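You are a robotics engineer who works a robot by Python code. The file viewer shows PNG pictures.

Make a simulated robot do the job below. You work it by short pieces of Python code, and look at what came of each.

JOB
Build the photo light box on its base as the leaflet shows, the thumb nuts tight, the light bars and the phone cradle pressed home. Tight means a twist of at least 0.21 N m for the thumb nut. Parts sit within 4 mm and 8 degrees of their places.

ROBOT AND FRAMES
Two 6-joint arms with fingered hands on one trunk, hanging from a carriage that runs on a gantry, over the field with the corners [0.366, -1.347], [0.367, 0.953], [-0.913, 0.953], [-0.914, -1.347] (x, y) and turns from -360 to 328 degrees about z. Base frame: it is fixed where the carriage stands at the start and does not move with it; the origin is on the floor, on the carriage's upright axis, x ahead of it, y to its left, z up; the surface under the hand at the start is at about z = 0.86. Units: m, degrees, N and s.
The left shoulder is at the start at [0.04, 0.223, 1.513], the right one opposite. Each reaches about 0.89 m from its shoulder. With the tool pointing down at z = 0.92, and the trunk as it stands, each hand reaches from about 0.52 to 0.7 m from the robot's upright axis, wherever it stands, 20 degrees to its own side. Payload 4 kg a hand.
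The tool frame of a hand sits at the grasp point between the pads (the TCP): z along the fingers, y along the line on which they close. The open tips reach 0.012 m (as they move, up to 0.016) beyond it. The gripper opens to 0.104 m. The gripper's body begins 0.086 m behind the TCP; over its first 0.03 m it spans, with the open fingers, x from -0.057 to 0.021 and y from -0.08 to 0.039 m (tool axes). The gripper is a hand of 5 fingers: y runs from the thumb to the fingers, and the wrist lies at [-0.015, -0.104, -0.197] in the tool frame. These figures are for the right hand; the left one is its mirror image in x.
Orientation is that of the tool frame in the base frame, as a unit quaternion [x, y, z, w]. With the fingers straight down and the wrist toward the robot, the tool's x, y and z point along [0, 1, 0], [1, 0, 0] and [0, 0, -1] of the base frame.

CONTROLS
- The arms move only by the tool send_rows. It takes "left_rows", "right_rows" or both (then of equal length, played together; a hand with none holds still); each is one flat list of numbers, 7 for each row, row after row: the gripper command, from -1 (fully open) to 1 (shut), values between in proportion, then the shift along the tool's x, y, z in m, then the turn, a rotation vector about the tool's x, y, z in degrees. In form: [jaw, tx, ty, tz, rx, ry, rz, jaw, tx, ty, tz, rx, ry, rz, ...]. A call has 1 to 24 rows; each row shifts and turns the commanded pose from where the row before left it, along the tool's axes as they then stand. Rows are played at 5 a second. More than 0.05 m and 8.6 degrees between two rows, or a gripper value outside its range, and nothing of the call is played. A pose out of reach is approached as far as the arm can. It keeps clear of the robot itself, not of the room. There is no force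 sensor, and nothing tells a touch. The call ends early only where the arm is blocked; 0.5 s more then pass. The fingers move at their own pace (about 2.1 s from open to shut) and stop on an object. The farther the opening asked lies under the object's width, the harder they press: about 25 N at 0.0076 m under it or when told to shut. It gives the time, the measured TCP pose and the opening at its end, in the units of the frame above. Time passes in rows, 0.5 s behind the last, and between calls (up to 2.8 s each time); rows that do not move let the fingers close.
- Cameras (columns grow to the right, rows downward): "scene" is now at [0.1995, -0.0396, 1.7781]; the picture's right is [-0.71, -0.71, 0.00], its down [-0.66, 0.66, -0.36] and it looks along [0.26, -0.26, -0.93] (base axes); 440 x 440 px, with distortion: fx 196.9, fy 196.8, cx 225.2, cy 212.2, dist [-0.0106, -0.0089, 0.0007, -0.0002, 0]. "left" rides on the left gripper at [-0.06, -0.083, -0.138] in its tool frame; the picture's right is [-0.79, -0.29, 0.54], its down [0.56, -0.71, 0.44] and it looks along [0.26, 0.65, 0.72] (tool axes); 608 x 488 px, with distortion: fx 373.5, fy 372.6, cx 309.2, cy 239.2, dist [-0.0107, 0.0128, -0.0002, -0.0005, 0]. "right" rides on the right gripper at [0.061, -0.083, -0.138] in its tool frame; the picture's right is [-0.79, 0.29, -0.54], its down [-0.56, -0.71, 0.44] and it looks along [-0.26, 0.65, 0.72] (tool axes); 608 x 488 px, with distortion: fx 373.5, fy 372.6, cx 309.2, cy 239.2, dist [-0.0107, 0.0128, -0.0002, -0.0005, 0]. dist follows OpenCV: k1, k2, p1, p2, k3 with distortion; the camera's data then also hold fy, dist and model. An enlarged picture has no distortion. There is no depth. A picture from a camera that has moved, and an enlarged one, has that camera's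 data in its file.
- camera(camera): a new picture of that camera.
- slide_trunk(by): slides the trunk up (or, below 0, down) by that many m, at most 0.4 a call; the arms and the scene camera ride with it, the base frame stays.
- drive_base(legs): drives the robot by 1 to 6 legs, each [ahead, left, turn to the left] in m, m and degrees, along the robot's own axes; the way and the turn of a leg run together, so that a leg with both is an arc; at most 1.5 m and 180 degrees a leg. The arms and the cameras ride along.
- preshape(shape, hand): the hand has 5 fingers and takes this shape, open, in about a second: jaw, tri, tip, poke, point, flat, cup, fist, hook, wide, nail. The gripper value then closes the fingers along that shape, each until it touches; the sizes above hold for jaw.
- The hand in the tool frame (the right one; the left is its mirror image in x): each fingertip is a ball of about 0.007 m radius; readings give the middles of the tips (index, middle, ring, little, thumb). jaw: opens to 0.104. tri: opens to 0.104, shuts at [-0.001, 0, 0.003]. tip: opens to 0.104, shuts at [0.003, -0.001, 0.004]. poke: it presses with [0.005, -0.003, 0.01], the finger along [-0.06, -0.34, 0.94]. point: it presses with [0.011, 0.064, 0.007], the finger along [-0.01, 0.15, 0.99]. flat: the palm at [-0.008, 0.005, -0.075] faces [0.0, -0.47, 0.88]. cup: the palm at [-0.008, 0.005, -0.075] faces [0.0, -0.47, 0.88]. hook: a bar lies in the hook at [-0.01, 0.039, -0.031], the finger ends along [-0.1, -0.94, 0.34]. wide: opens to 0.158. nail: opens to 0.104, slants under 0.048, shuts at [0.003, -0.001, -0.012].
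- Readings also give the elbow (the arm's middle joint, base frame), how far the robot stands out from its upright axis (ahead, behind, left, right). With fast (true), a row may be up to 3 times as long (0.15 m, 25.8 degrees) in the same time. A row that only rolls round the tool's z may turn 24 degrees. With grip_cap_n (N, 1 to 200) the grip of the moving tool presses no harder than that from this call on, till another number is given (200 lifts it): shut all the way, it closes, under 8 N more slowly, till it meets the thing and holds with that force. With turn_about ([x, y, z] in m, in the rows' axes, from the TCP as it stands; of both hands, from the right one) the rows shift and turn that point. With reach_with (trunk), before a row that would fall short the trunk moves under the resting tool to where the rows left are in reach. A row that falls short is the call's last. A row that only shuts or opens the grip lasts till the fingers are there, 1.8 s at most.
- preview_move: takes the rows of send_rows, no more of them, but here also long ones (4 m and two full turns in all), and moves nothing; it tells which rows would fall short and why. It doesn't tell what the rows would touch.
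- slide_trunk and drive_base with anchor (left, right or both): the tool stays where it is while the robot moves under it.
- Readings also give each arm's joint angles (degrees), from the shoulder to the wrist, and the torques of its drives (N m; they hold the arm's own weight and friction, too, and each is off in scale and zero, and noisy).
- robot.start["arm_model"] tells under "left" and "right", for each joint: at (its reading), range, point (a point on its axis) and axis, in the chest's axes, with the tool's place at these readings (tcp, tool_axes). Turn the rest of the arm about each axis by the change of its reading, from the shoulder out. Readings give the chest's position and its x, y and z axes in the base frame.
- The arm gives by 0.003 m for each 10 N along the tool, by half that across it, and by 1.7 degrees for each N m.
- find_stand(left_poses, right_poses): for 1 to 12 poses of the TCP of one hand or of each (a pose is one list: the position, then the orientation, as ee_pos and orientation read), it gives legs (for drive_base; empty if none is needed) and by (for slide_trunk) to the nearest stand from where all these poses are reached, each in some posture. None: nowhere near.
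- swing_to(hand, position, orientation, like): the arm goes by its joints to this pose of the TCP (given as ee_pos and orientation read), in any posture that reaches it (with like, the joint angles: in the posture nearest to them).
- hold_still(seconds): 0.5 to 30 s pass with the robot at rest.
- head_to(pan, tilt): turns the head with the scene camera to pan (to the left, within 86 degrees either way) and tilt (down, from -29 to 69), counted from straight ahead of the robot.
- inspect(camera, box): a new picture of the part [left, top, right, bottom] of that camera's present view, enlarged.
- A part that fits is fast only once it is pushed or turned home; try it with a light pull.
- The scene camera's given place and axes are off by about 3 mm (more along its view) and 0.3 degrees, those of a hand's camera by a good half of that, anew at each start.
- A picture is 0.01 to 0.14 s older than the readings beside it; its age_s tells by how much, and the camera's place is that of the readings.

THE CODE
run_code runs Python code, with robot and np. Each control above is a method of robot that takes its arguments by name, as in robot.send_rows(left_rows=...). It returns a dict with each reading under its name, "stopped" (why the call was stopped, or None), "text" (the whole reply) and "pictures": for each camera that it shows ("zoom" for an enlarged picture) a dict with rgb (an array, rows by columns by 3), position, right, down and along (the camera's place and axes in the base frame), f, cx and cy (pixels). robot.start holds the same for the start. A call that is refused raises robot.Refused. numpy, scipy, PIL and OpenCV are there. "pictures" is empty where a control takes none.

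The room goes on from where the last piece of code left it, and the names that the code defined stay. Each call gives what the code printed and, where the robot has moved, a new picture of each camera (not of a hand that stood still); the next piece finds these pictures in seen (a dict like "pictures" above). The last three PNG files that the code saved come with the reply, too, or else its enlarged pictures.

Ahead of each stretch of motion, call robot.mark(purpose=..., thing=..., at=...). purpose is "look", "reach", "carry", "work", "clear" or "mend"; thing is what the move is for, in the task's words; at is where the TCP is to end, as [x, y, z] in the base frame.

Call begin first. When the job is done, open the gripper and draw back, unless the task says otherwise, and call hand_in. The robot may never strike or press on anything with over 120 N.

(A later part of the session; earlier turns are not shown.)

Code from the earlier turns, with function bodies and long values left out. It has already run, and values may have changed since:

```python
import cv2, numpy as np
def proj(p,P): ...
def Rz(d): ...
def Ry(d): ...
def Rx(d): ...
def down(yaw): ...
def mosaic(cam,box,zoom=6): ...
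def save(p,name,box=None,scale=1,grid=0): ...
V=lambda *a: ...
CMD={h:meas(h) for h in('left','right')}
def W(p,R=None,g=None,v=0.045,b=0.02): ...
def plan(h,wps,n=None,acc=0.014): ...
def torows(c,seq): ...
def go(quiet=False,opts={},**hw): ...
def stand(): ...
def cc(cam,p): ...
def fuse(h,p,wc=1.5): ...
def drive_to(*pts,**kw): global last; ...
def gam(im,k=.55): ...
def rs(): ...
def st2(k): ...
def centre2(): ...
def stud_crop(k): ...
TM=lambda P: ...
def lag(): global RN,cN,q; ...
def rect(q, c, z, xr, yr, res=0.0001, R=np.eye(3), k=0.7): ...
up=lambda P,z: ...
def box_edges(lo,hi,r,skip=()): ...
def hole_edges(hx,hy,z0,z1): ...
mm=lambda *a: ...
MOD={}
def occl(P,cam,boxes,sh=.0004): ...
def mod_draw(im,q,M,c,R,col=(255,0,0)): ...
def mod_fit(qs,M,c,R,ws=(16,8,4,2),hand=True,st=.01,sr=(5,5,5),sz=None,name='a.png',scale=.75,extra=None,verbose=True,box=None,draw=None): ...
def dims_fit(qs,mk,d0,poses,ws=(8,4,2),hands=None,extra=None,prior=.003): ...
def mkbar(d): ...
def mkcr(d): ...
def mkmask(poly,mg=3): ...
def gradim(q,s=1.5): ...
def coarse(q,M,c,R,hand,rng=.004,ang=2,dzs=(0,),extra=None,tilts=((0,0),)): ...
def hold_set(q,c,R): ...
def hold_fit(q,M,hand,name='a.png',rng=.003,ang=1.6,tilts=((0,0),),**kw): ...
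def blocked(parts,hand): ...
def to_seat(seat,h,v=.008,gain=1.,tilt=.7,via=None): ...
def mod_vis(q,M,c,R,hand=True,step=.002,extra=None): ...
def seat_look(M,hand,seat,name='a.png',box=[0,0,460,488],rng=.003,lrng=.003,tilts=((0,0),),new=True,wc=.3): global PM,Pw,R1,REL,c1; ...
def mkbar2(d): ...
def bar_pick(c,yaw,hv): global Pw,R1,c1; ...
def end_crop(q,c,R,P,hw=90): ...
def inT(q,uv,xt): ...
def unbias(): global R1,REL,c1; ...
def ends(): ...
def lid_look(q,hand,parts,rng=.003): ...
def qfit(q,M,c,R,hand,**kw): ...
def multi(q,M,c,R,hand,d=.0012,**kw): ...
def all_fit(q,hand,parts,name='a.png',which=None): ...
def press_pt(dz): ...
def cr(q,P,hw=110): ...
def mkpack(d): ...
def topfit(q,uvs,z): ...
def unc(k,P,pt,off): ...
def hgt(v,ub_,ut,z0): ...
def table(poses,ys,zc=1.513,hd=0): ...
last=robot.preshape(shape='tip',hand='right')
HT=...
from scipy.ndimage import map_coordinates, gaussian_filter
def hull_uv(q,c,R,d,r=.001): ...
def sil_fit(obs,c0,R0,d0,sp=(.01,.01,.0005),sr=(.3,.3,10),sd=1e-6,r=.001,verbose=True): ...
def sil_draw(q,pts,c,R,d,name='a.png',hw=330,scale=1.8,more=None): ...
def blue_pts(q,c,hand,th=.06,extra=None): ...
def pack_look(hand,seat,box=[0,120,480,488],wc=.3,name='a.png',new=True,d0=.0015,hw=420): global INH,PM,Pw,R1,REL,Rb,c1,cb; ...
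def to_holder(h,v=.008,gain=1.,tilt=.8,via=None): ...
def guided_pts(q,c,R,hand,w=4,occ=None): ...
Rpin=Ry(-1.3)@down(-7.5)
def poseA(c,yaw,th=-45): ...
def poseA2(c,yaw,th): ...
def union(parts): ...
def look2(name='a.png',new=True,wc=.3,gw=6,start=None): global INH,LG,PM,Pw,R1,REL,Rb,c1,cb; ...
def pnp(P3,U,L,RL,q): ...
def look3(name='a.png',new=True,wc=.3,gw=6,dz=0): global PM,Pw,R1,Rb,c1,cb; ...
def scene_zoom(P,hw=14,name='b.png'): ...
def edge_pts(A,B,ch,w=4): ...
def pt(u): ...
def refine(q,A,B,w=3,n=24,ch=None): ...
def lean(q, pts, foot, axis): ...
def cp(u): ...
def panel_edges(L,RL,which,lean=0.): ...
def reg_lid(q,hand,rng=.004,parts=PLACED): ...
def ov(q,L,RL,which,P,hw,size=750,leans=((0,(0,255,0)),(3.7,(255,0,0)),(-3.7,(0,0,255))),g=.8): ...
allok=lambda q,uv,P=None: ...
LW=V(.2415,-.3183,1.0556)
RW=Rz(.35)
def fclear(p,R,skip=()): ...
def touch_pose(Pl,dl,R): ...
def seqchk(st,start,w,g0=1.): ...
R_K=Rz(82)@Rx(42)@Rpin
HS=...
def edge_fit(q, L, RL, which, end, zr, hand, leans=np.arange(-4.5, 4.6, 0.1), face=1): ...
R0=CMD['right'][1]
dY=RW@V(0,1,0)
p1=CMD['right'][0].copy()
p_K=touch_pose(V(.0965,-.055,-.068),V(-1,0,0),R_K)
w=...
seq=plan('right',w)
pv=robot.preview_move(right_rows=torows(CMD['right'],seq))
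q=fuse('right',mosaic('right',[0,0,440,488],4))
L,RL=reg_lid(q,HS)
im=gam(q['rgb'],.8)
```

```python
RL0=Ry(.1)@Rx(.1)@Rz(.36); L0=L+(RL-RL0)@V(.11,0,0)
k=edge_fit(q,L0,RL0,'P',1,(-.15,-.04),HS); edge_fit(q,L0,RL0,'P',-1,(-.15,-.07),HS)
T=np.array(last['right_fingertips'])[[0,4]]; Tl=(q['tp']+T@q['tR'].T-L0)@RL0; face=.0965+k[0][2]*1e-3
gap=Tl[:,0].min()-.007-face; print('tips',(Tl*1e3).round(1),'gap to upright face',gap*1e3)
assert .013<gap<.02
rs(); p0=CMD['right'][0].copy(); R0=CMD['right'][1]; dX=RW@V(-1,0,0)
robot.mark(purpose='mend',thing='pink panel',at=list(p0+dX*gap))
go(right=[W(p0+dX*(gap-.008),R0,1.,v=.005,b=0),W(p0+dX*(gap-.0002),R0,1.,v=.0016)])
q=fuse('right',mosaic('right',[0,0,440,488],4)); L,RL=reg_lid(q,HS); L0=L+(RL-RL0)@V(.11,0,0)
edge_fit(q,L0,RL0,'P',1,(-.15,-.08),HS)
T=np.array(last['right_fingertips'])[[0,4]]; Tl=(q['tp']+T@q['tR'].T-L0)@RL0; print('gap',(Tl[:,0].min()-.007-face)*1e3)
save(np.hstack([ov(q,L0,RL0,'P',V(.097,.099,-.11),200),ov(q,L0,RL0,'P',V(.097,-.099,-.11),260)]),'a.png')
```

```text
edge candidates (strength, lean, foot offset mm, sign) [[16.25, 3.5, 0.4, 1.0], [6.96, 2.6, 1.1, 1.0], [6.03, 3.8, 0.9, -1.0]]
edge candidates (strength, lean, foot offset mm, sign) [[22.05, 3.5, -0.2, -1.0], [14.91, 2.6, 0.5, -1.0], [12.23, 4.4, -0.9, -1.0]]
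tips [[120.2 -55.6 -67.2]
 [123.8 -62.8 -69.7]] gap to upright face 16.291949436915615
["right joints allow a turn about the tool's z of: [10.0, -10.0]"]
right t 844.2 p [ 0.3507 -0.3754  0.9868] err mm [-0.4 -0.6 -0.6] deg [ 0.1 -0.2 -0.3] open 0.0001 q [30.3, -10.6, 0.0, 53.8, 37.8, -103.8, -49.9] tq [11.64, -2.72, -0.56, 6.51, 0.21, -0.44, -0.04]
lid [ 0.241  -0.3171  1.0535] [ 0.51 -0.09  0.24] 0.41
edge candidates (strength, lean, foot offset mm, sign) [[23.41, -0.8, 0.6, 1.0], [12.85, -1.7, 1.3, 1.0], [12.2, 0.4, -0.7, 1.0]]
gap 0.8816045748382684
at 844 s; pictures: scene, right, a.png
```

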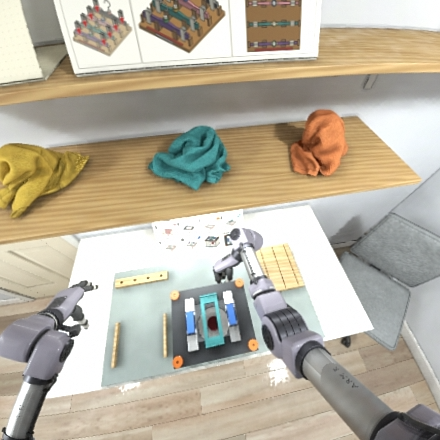

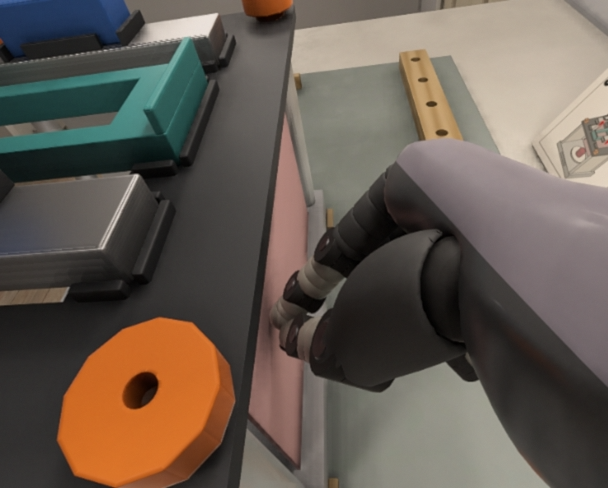

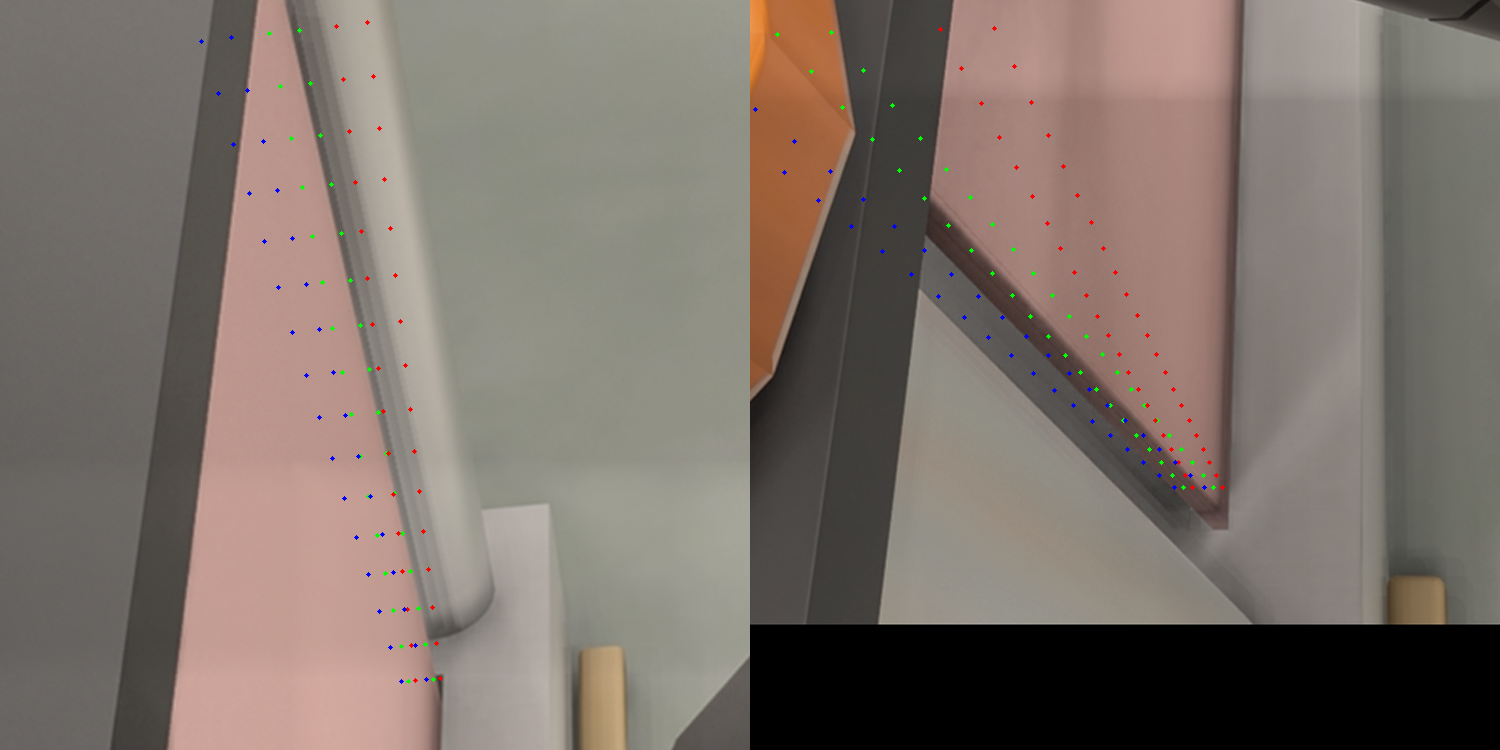

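```python
p1=CMD['right'][0].copy()
robot.mark(purpose='clear',thing='pink panel',at=list(p1-dX*.02))
go(right=[W(p1-dX*.004,R0,1.,v=.003,b=0),W(p1-dX*.02+V(0,-.003,0),R0,1.,v=.01)])
q=fuse('right',mosaic('right',[0,0,440,488],4)); L,RL=reg_lid(q,HS); L0=L+(RL-RL0)@V(.11,0,0)
edge_fit(q,L0,RL0,'P',1,(-.15,-.06),HS); edge_fit(q,L0,RL0,'P',-1,(-.15,-.08),HS,face=-1)
save(np.hstack([ov(q,L0,RL0,'P',V(.097,.099,-.10),220),ov(q,L0,RL0,'P',V(.097,-.099,-.11),260)]),'a.png')
```

```text
["right joints allow a turn about the tool's z of: [20.0, 0.0]"]
right t 845.4 p [ 0.3714 -0.3776  0.988 ] err mm [0.3 0.1 0.6] deg [ 0.2 -0.2 -0.1] open 0.0001 q [36.2, -9.7, 0.0, 43.7, 38.7, -100.5, -52.4] tq [12.24, -1.93, -0.32, 6.32, 0.17, -0.39, -0.07]
lid [ 0.2419 -0.323   1.0561] [0.1  0.43 0.36] 0.37
edge candidates (strength, lean, foot offset mm, sign) [[26.23, -1.0, 2.0, 1.0], [8.38, 0.2, 0.7, 1.0], [6.34, 0.9, 2.0, -1.0]]
edge candidates (strength, lean, foot offset mm, sign) [[33.63, 0.1, -2.0, 1.0], [20.59, -0.8, -1.3, 1.0], [13.12, -1.6, -0.8, 1.0]]
at 845 s; pictures: scene, right, a.png
```

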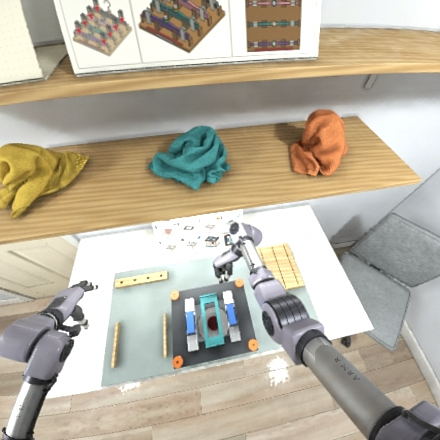

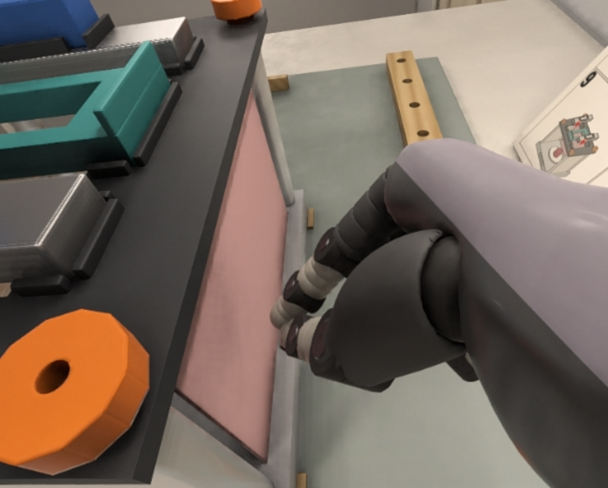

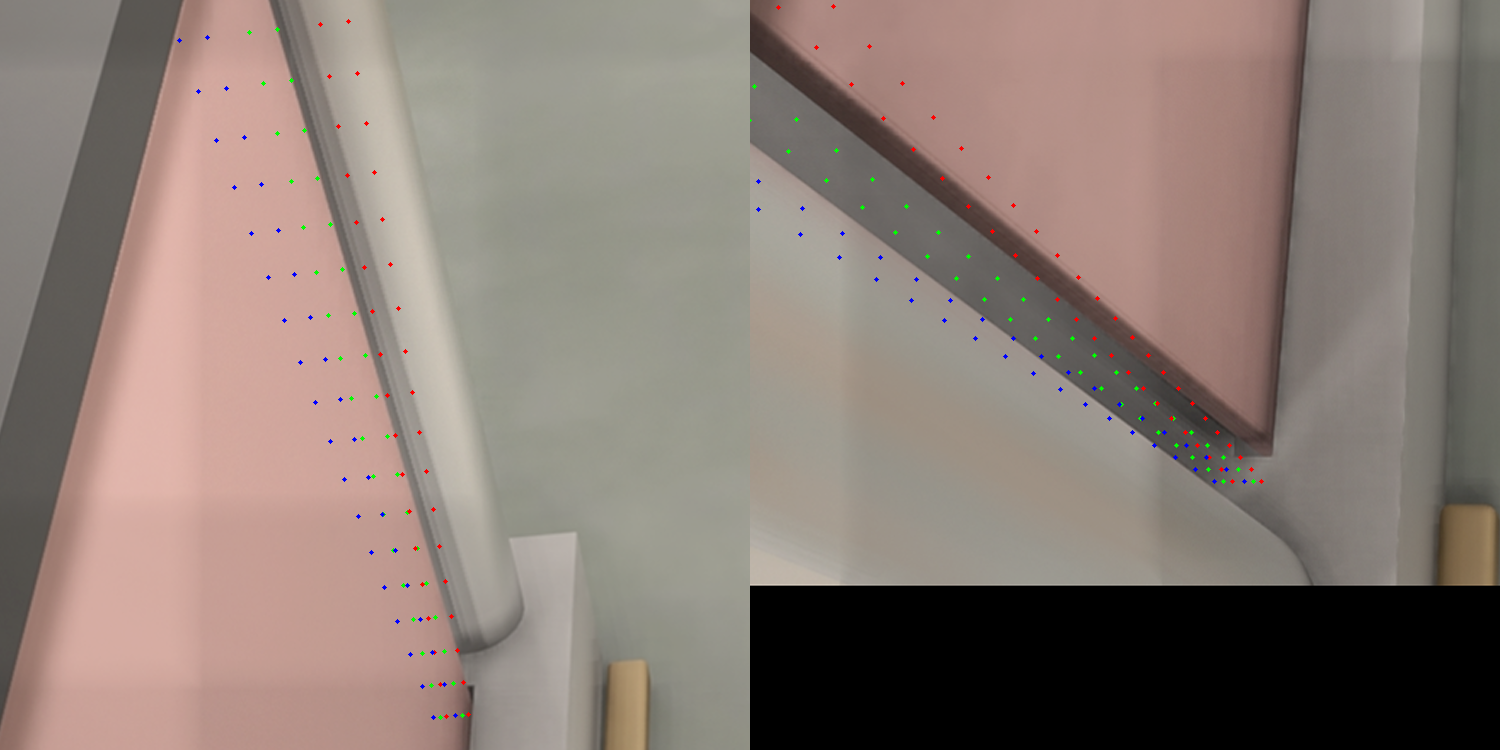

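```python
L0=V(L0[0],-.3183,L0[2]); print(L0)
edge_fit(q,L0,RL0,'P',1,(-.15,-.06),HS); edge_fit(q,L0,RL0,'P',-1,(-.15,-.08),HS,face=-1)
save(np.hstack([ov(q,L0,RL0,'P',V(.097,.099,-.10),220),ov(q,L0,RL0,'P',V(.097,-.099,-.11),260)]),'a.png')
```

```text
[ 0.2419 -0.3183  1.0555]
edge candidates (strength, lean, foot offset mm, sign) [[27.83, -1.0, 0.7, 1.0], [12.86, -1.1, 1.9, -1.0], [12.67, -2.1, 1.8, 1.0]]
edge candidates (strength, lean, foot offset mm, sign) [[20.45, -0.3, 2.0, -1.0], [13.27, 0.4, 1.7, -1.0], [8.87, 1.2, 1.2, -1.0]]
at 845 s; pictures: a.png
```

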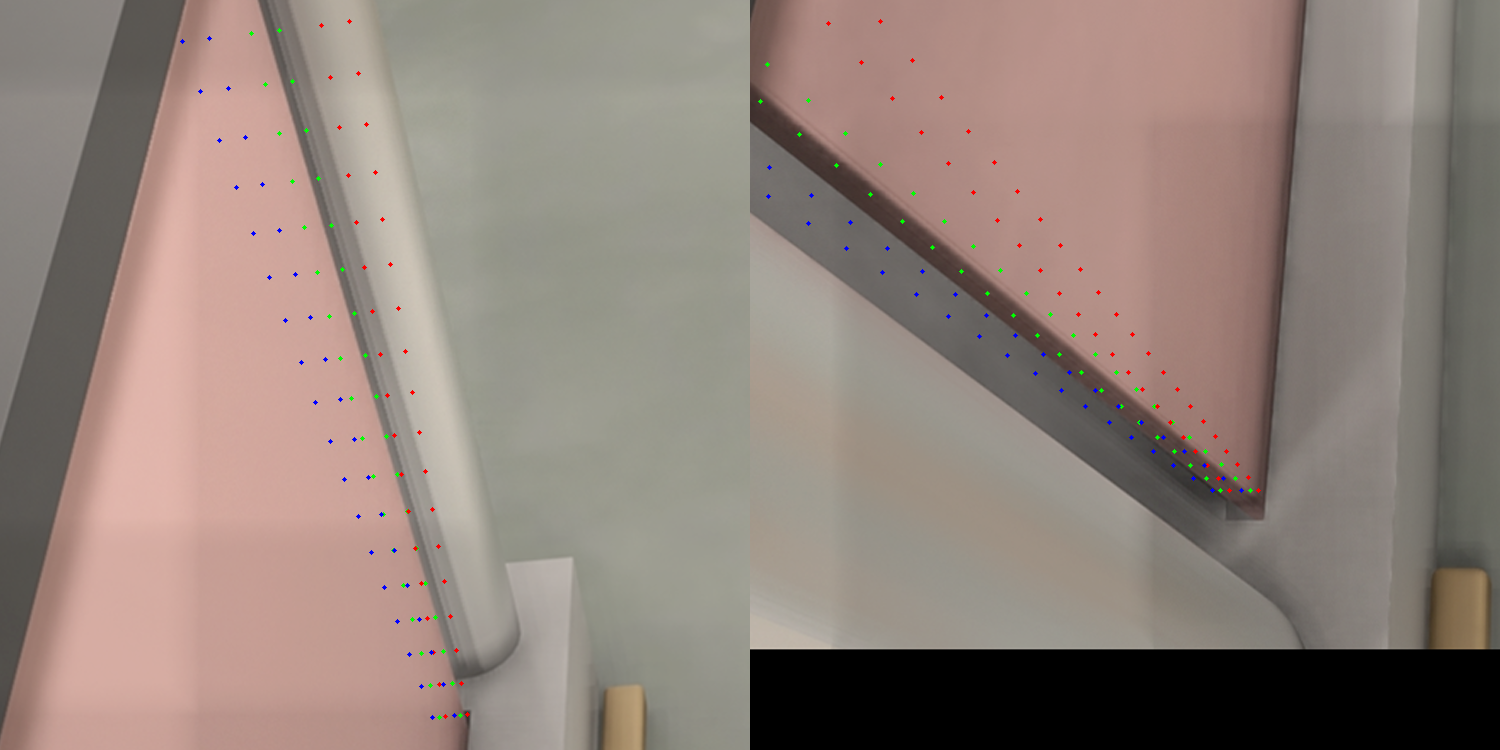

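```python
def pink_state(q):
    g=gaussian_filter(q['rgb'].astype(float),(1.2,1.2,0)); out={}
    for nm,xx,yy,ch,rng_ in(('pink',.0965,.099,g[...,0]-g[...,1],.003),('post',.103,.117,g[...,1]-g[...,0],.002)):
        zz=np.linspace(-.145,-.06,30); X=[]
        for z_ in zz:
            xs_=xx+np.arange(-rng_,rng_,.00005); uv=proj(q,L0+np.c_[xs_,0*xs_+yy,0*xs_+z_]@RL0.T); gr=np.abs(np.gradient(map_coordinates(ch if nm=='pink' else g.mean(2),uv.T[::-1],order=1))); gg=np.clip(gr-gr.max()*.6,0,None); X.append(gg@xs_/gg.sum())
        k=np.polyfit(zz,X,1); out[nm]=(round(np.degrees(k[0]),2),round(1e3*np.polyval(k,-.092),2),round(1e3*np.std(X-np.polyval(k,zz)),2))
    print(out)
pink_state(q)
last=robot.hold_still(seconds=6)
q2=fuse('right',mosaic('right',[180,20,340,240],4)); pink_state(q2)
save(ov(q2,L0,RL0,'P',V(.097,.099,-.10),220),'a.png')
```

```text
{'pink': (np.float64(-1.01), np.float64(95.81), np.float64(0.01)), 'post': (np.float64(0.45), np.float64(102.22), np.float64(0.14))}
{'pink': (np.float64(-0.97), np.float64(95.42), np.float64(0.01)), 'post': (np.float64(0.41), np.float64(101.89), np.float64(0.16))}
at 851 s; pictures: scene, a.png
```

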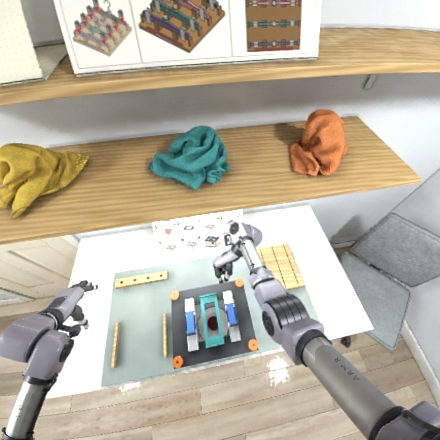

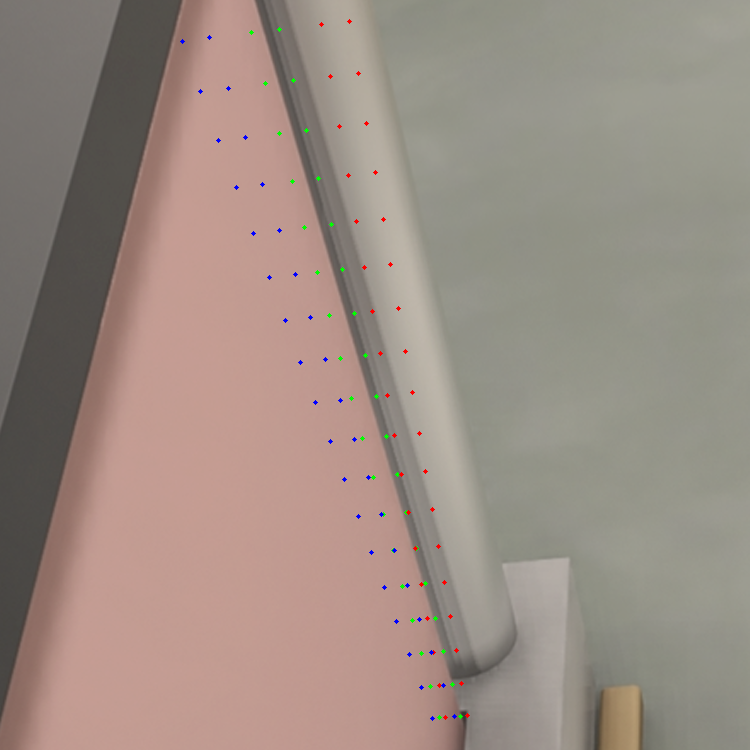

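```python
rs(); pe=V(.36,-.66,1.10)
w=[W(V(.380,-.43,.995),Rz(74)@Rx(40)@Rpin,1.,v=.02,b=.02),W(V(.378,-.53,1.03),Rz(62)@Rx(25)@Rpin,1.,v=.035,b=.04),W(pe,down(45),-1.,v=.04)]
print(seqchk(stand(),CMD['right'],w))
pv=robot.preview_move(right_rows=torows(CMD['right'],plan('right',w))); print(pv['text'][:100]); assert 'every row' in pv['text']
robot.mark(purpose='clear',thing='photo light box',at=[-0.03,-0.66,1.10])
go(right=w)
drive_to((-.46,-.335))
q=fuse('right',mosaic('right',[60,0,460,330],4)); QZ=q; save(gam(q['rgb'],.8),'a.png',scale=.9)
s=cc('scene',robot.camera(camera='scene')['pictures']['scene']); u=proj(s,V(.24,-.32,.97))
MS4=cc('scene',mosaic('scene',[int(u[0])-50,int(u[1])-45,int(u[0])+50,int(u[1])+45],6)); save(MS4['rgb'],'b.png',scale=2)
```

```text
(12, (0.0199, 'tIP', 'pFR'), (0.04, 'wrist', 'leaf'), 0.8, array([ -2.,  35., 118.,  55., -78., -28.]))
every row is in reach
right fingertips at the last pose, as now bent (base frame): [[0.357, -0.656, 
["right joints allow a turn about the tool's z of: [150.0, -50.0]"]
right t 854.2 p [ 0.3592 -0.6607  1.1001] err mm [-0.8 -0.7  0.1] deg [ 0.  -0.3 -0.2] open 0.0334 q [-2.7, 35.1, 0.0, 118.1, 54.8, -76.9, -27.4] tq [5.98, 5.73, -0.11, 6.3, -0.49, 0.85, 0.09]
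stand [-0.4622 -0.3354 -0.3724  1.5135]
left [-0.0444  0.064   1.0999]
right [-0.0282 -0.6614  1.0991]
at 857 s; pictures: scene, right, left, a.png, b.png
```

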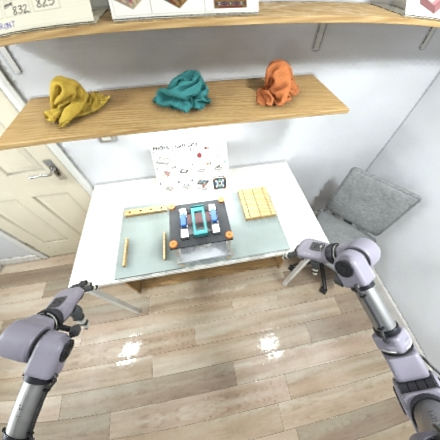

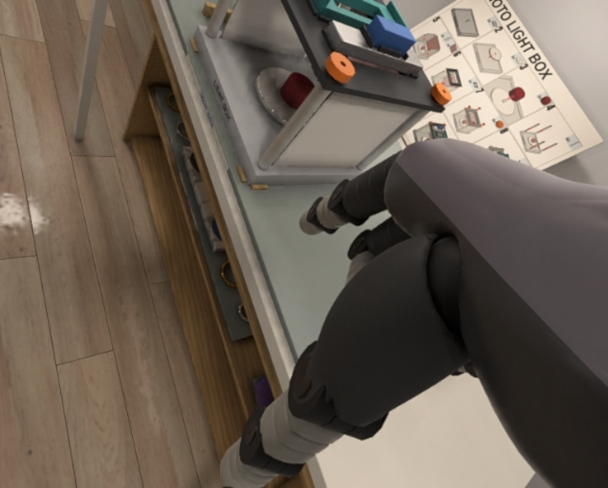

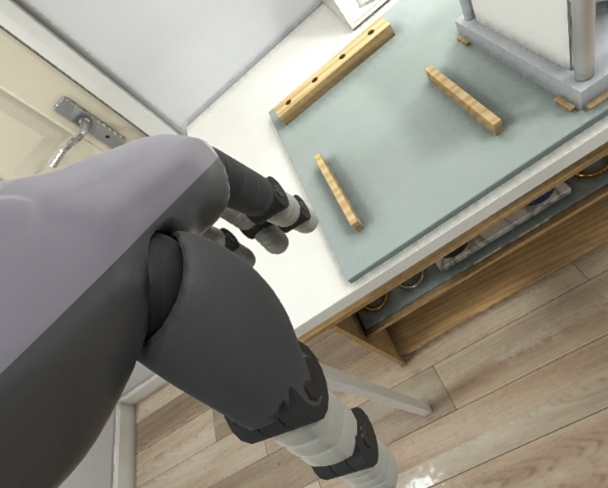

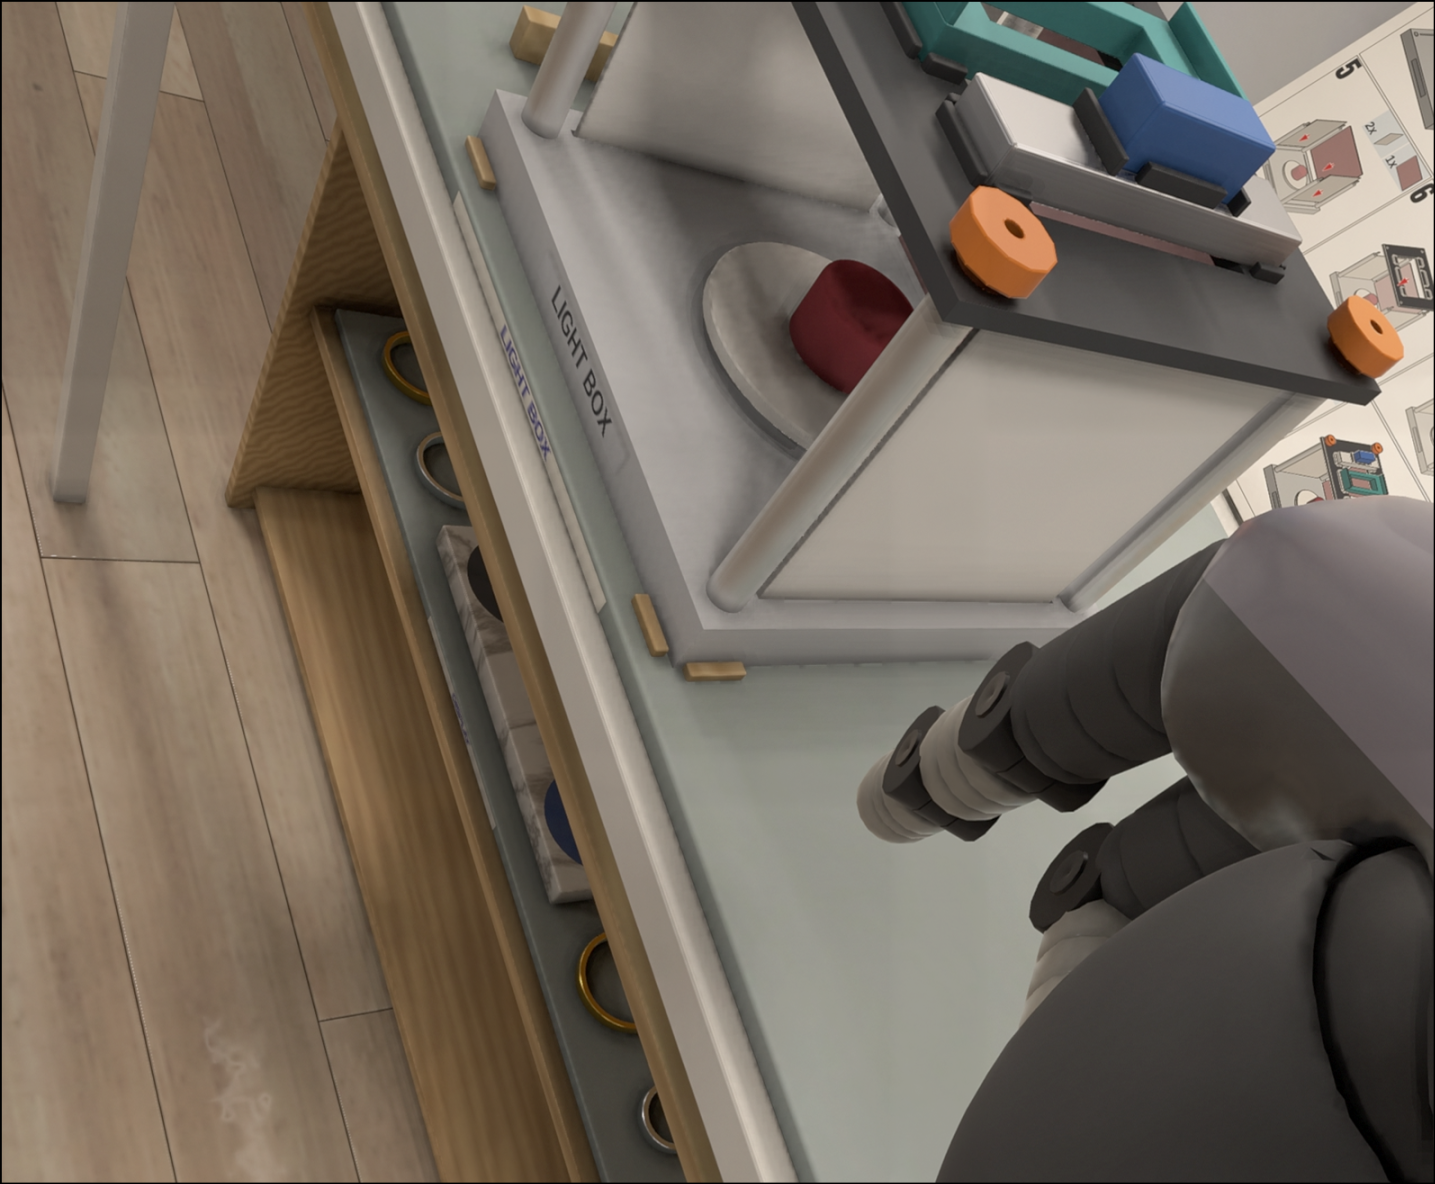

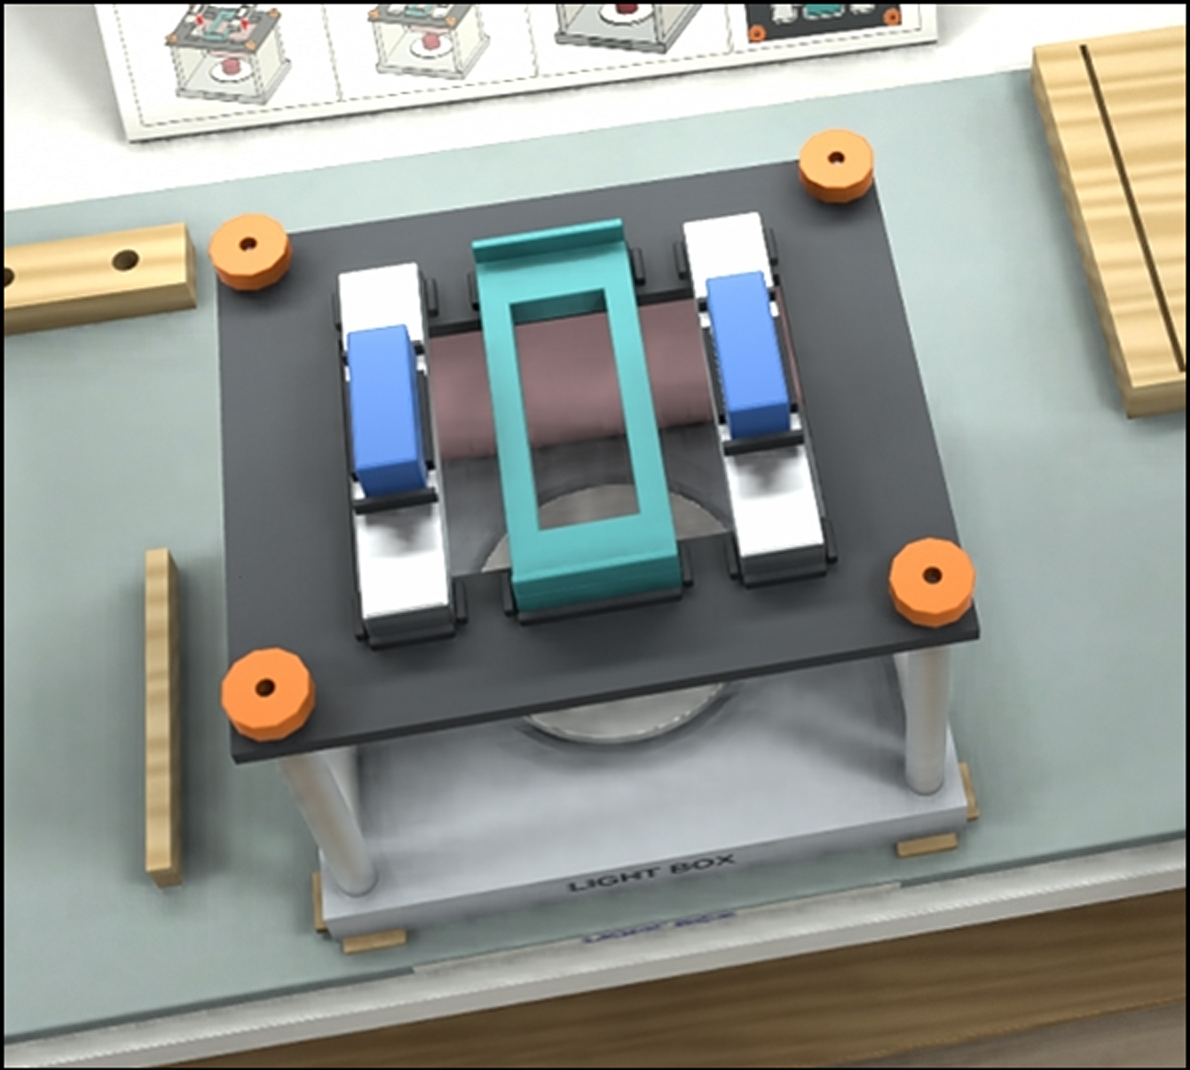

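```python
Lz,RLz=reg_lid(QZ,HT)
edge_fit(QZ,Lz,RLz,'R',-1,(-.15,-.03),HT); edge_fit(QZ,Lz,RLz,'L',-1,(-.15,-.11),HT,face=-1)
ql=cc('left',mosaic('left',[440,0,608,130],5))
save(np.hstack([ov(QZ,Lz,RLz,'R',V(-.079,-.117,-.08),220),ov(QZ,Lz,RLz,'L',V(-.079,.115,-.13),110)]),'a.png')
save(ov(ql,LW,RW,'L',V(-.079,.115,-.135),220),'b.png')
print(last['right_opening'],last['left_opening'])
```

```text
lid [ 0.2437 -0.3185  1.0551] [ 0.16 -0.05  0.34] 0.39
edge candidates (strength, lean, foot offset mm, sign) [[29.2, -0.0, 0.3, -1.0], [29.0, -0.1, -2.0, 1.0], [18.13, 1.0, -0.6, -1.0]]
edge candidates (strength, lean, foot offset mm, sign) [[25.12, -0.1, -0.3, -1.0], [24.8, -1.0, 0.4, -1.0], [24.73, 0.8, -1.0, -1.0]]
0.1033 0.1037
at 857 s; pictures: a.png, b.png
```

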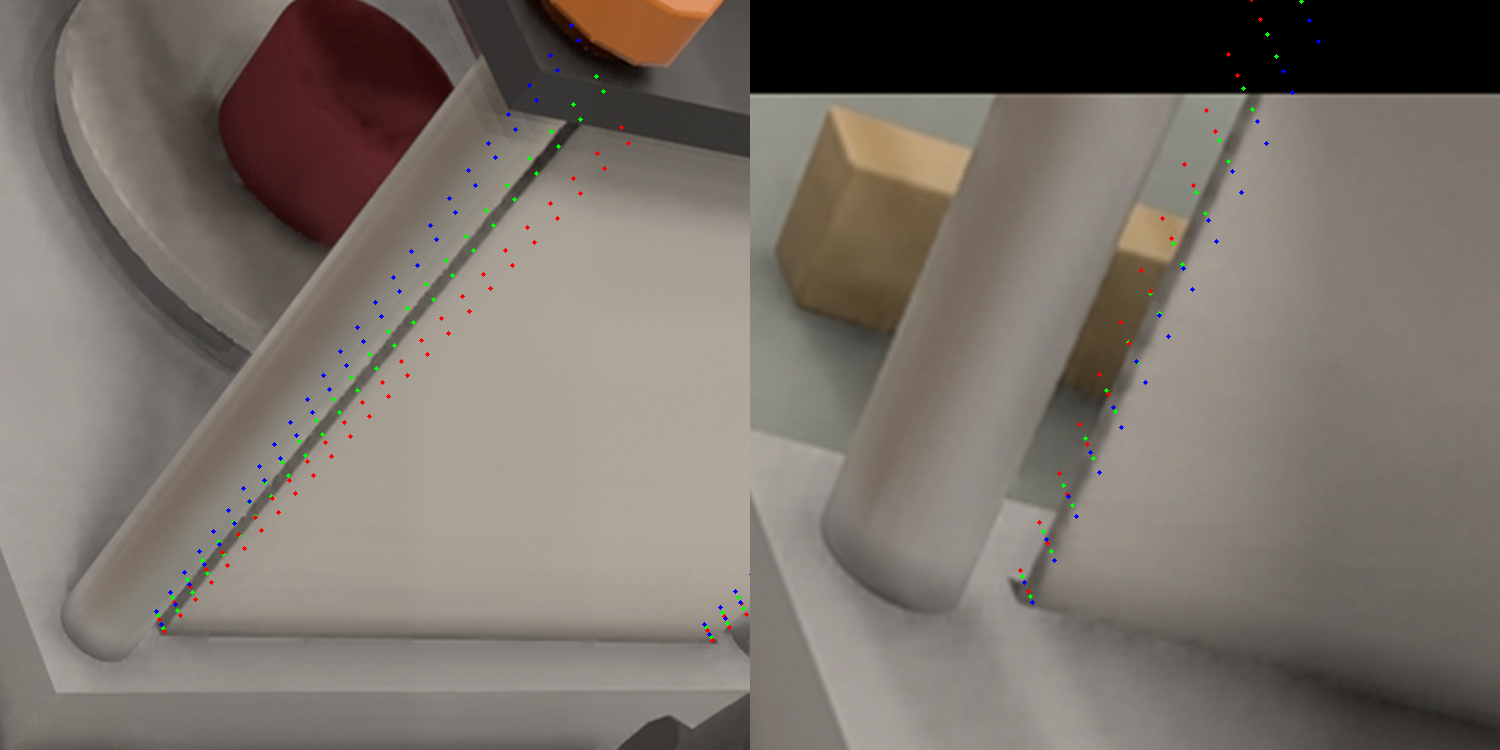

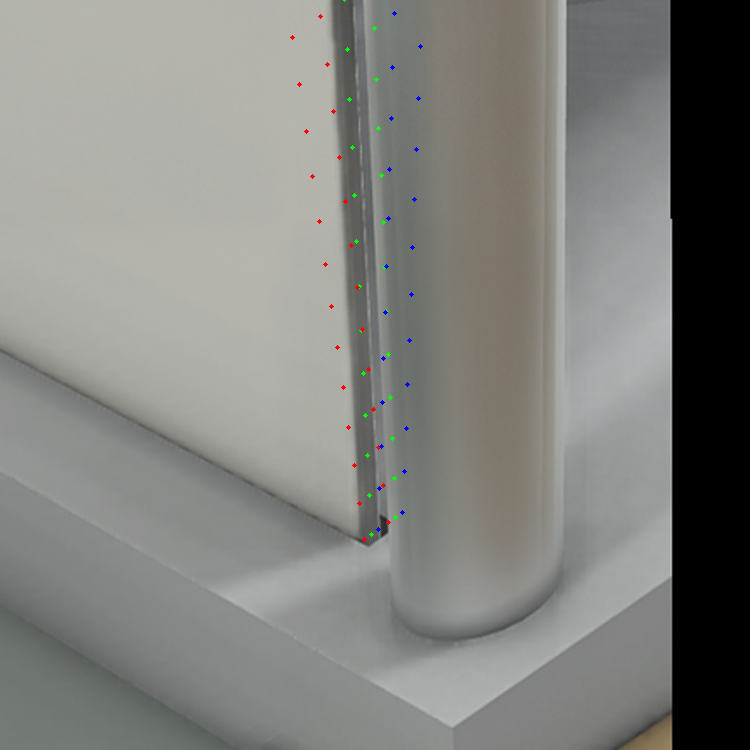

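Request:
hand_in()

```text
Handed in.
```

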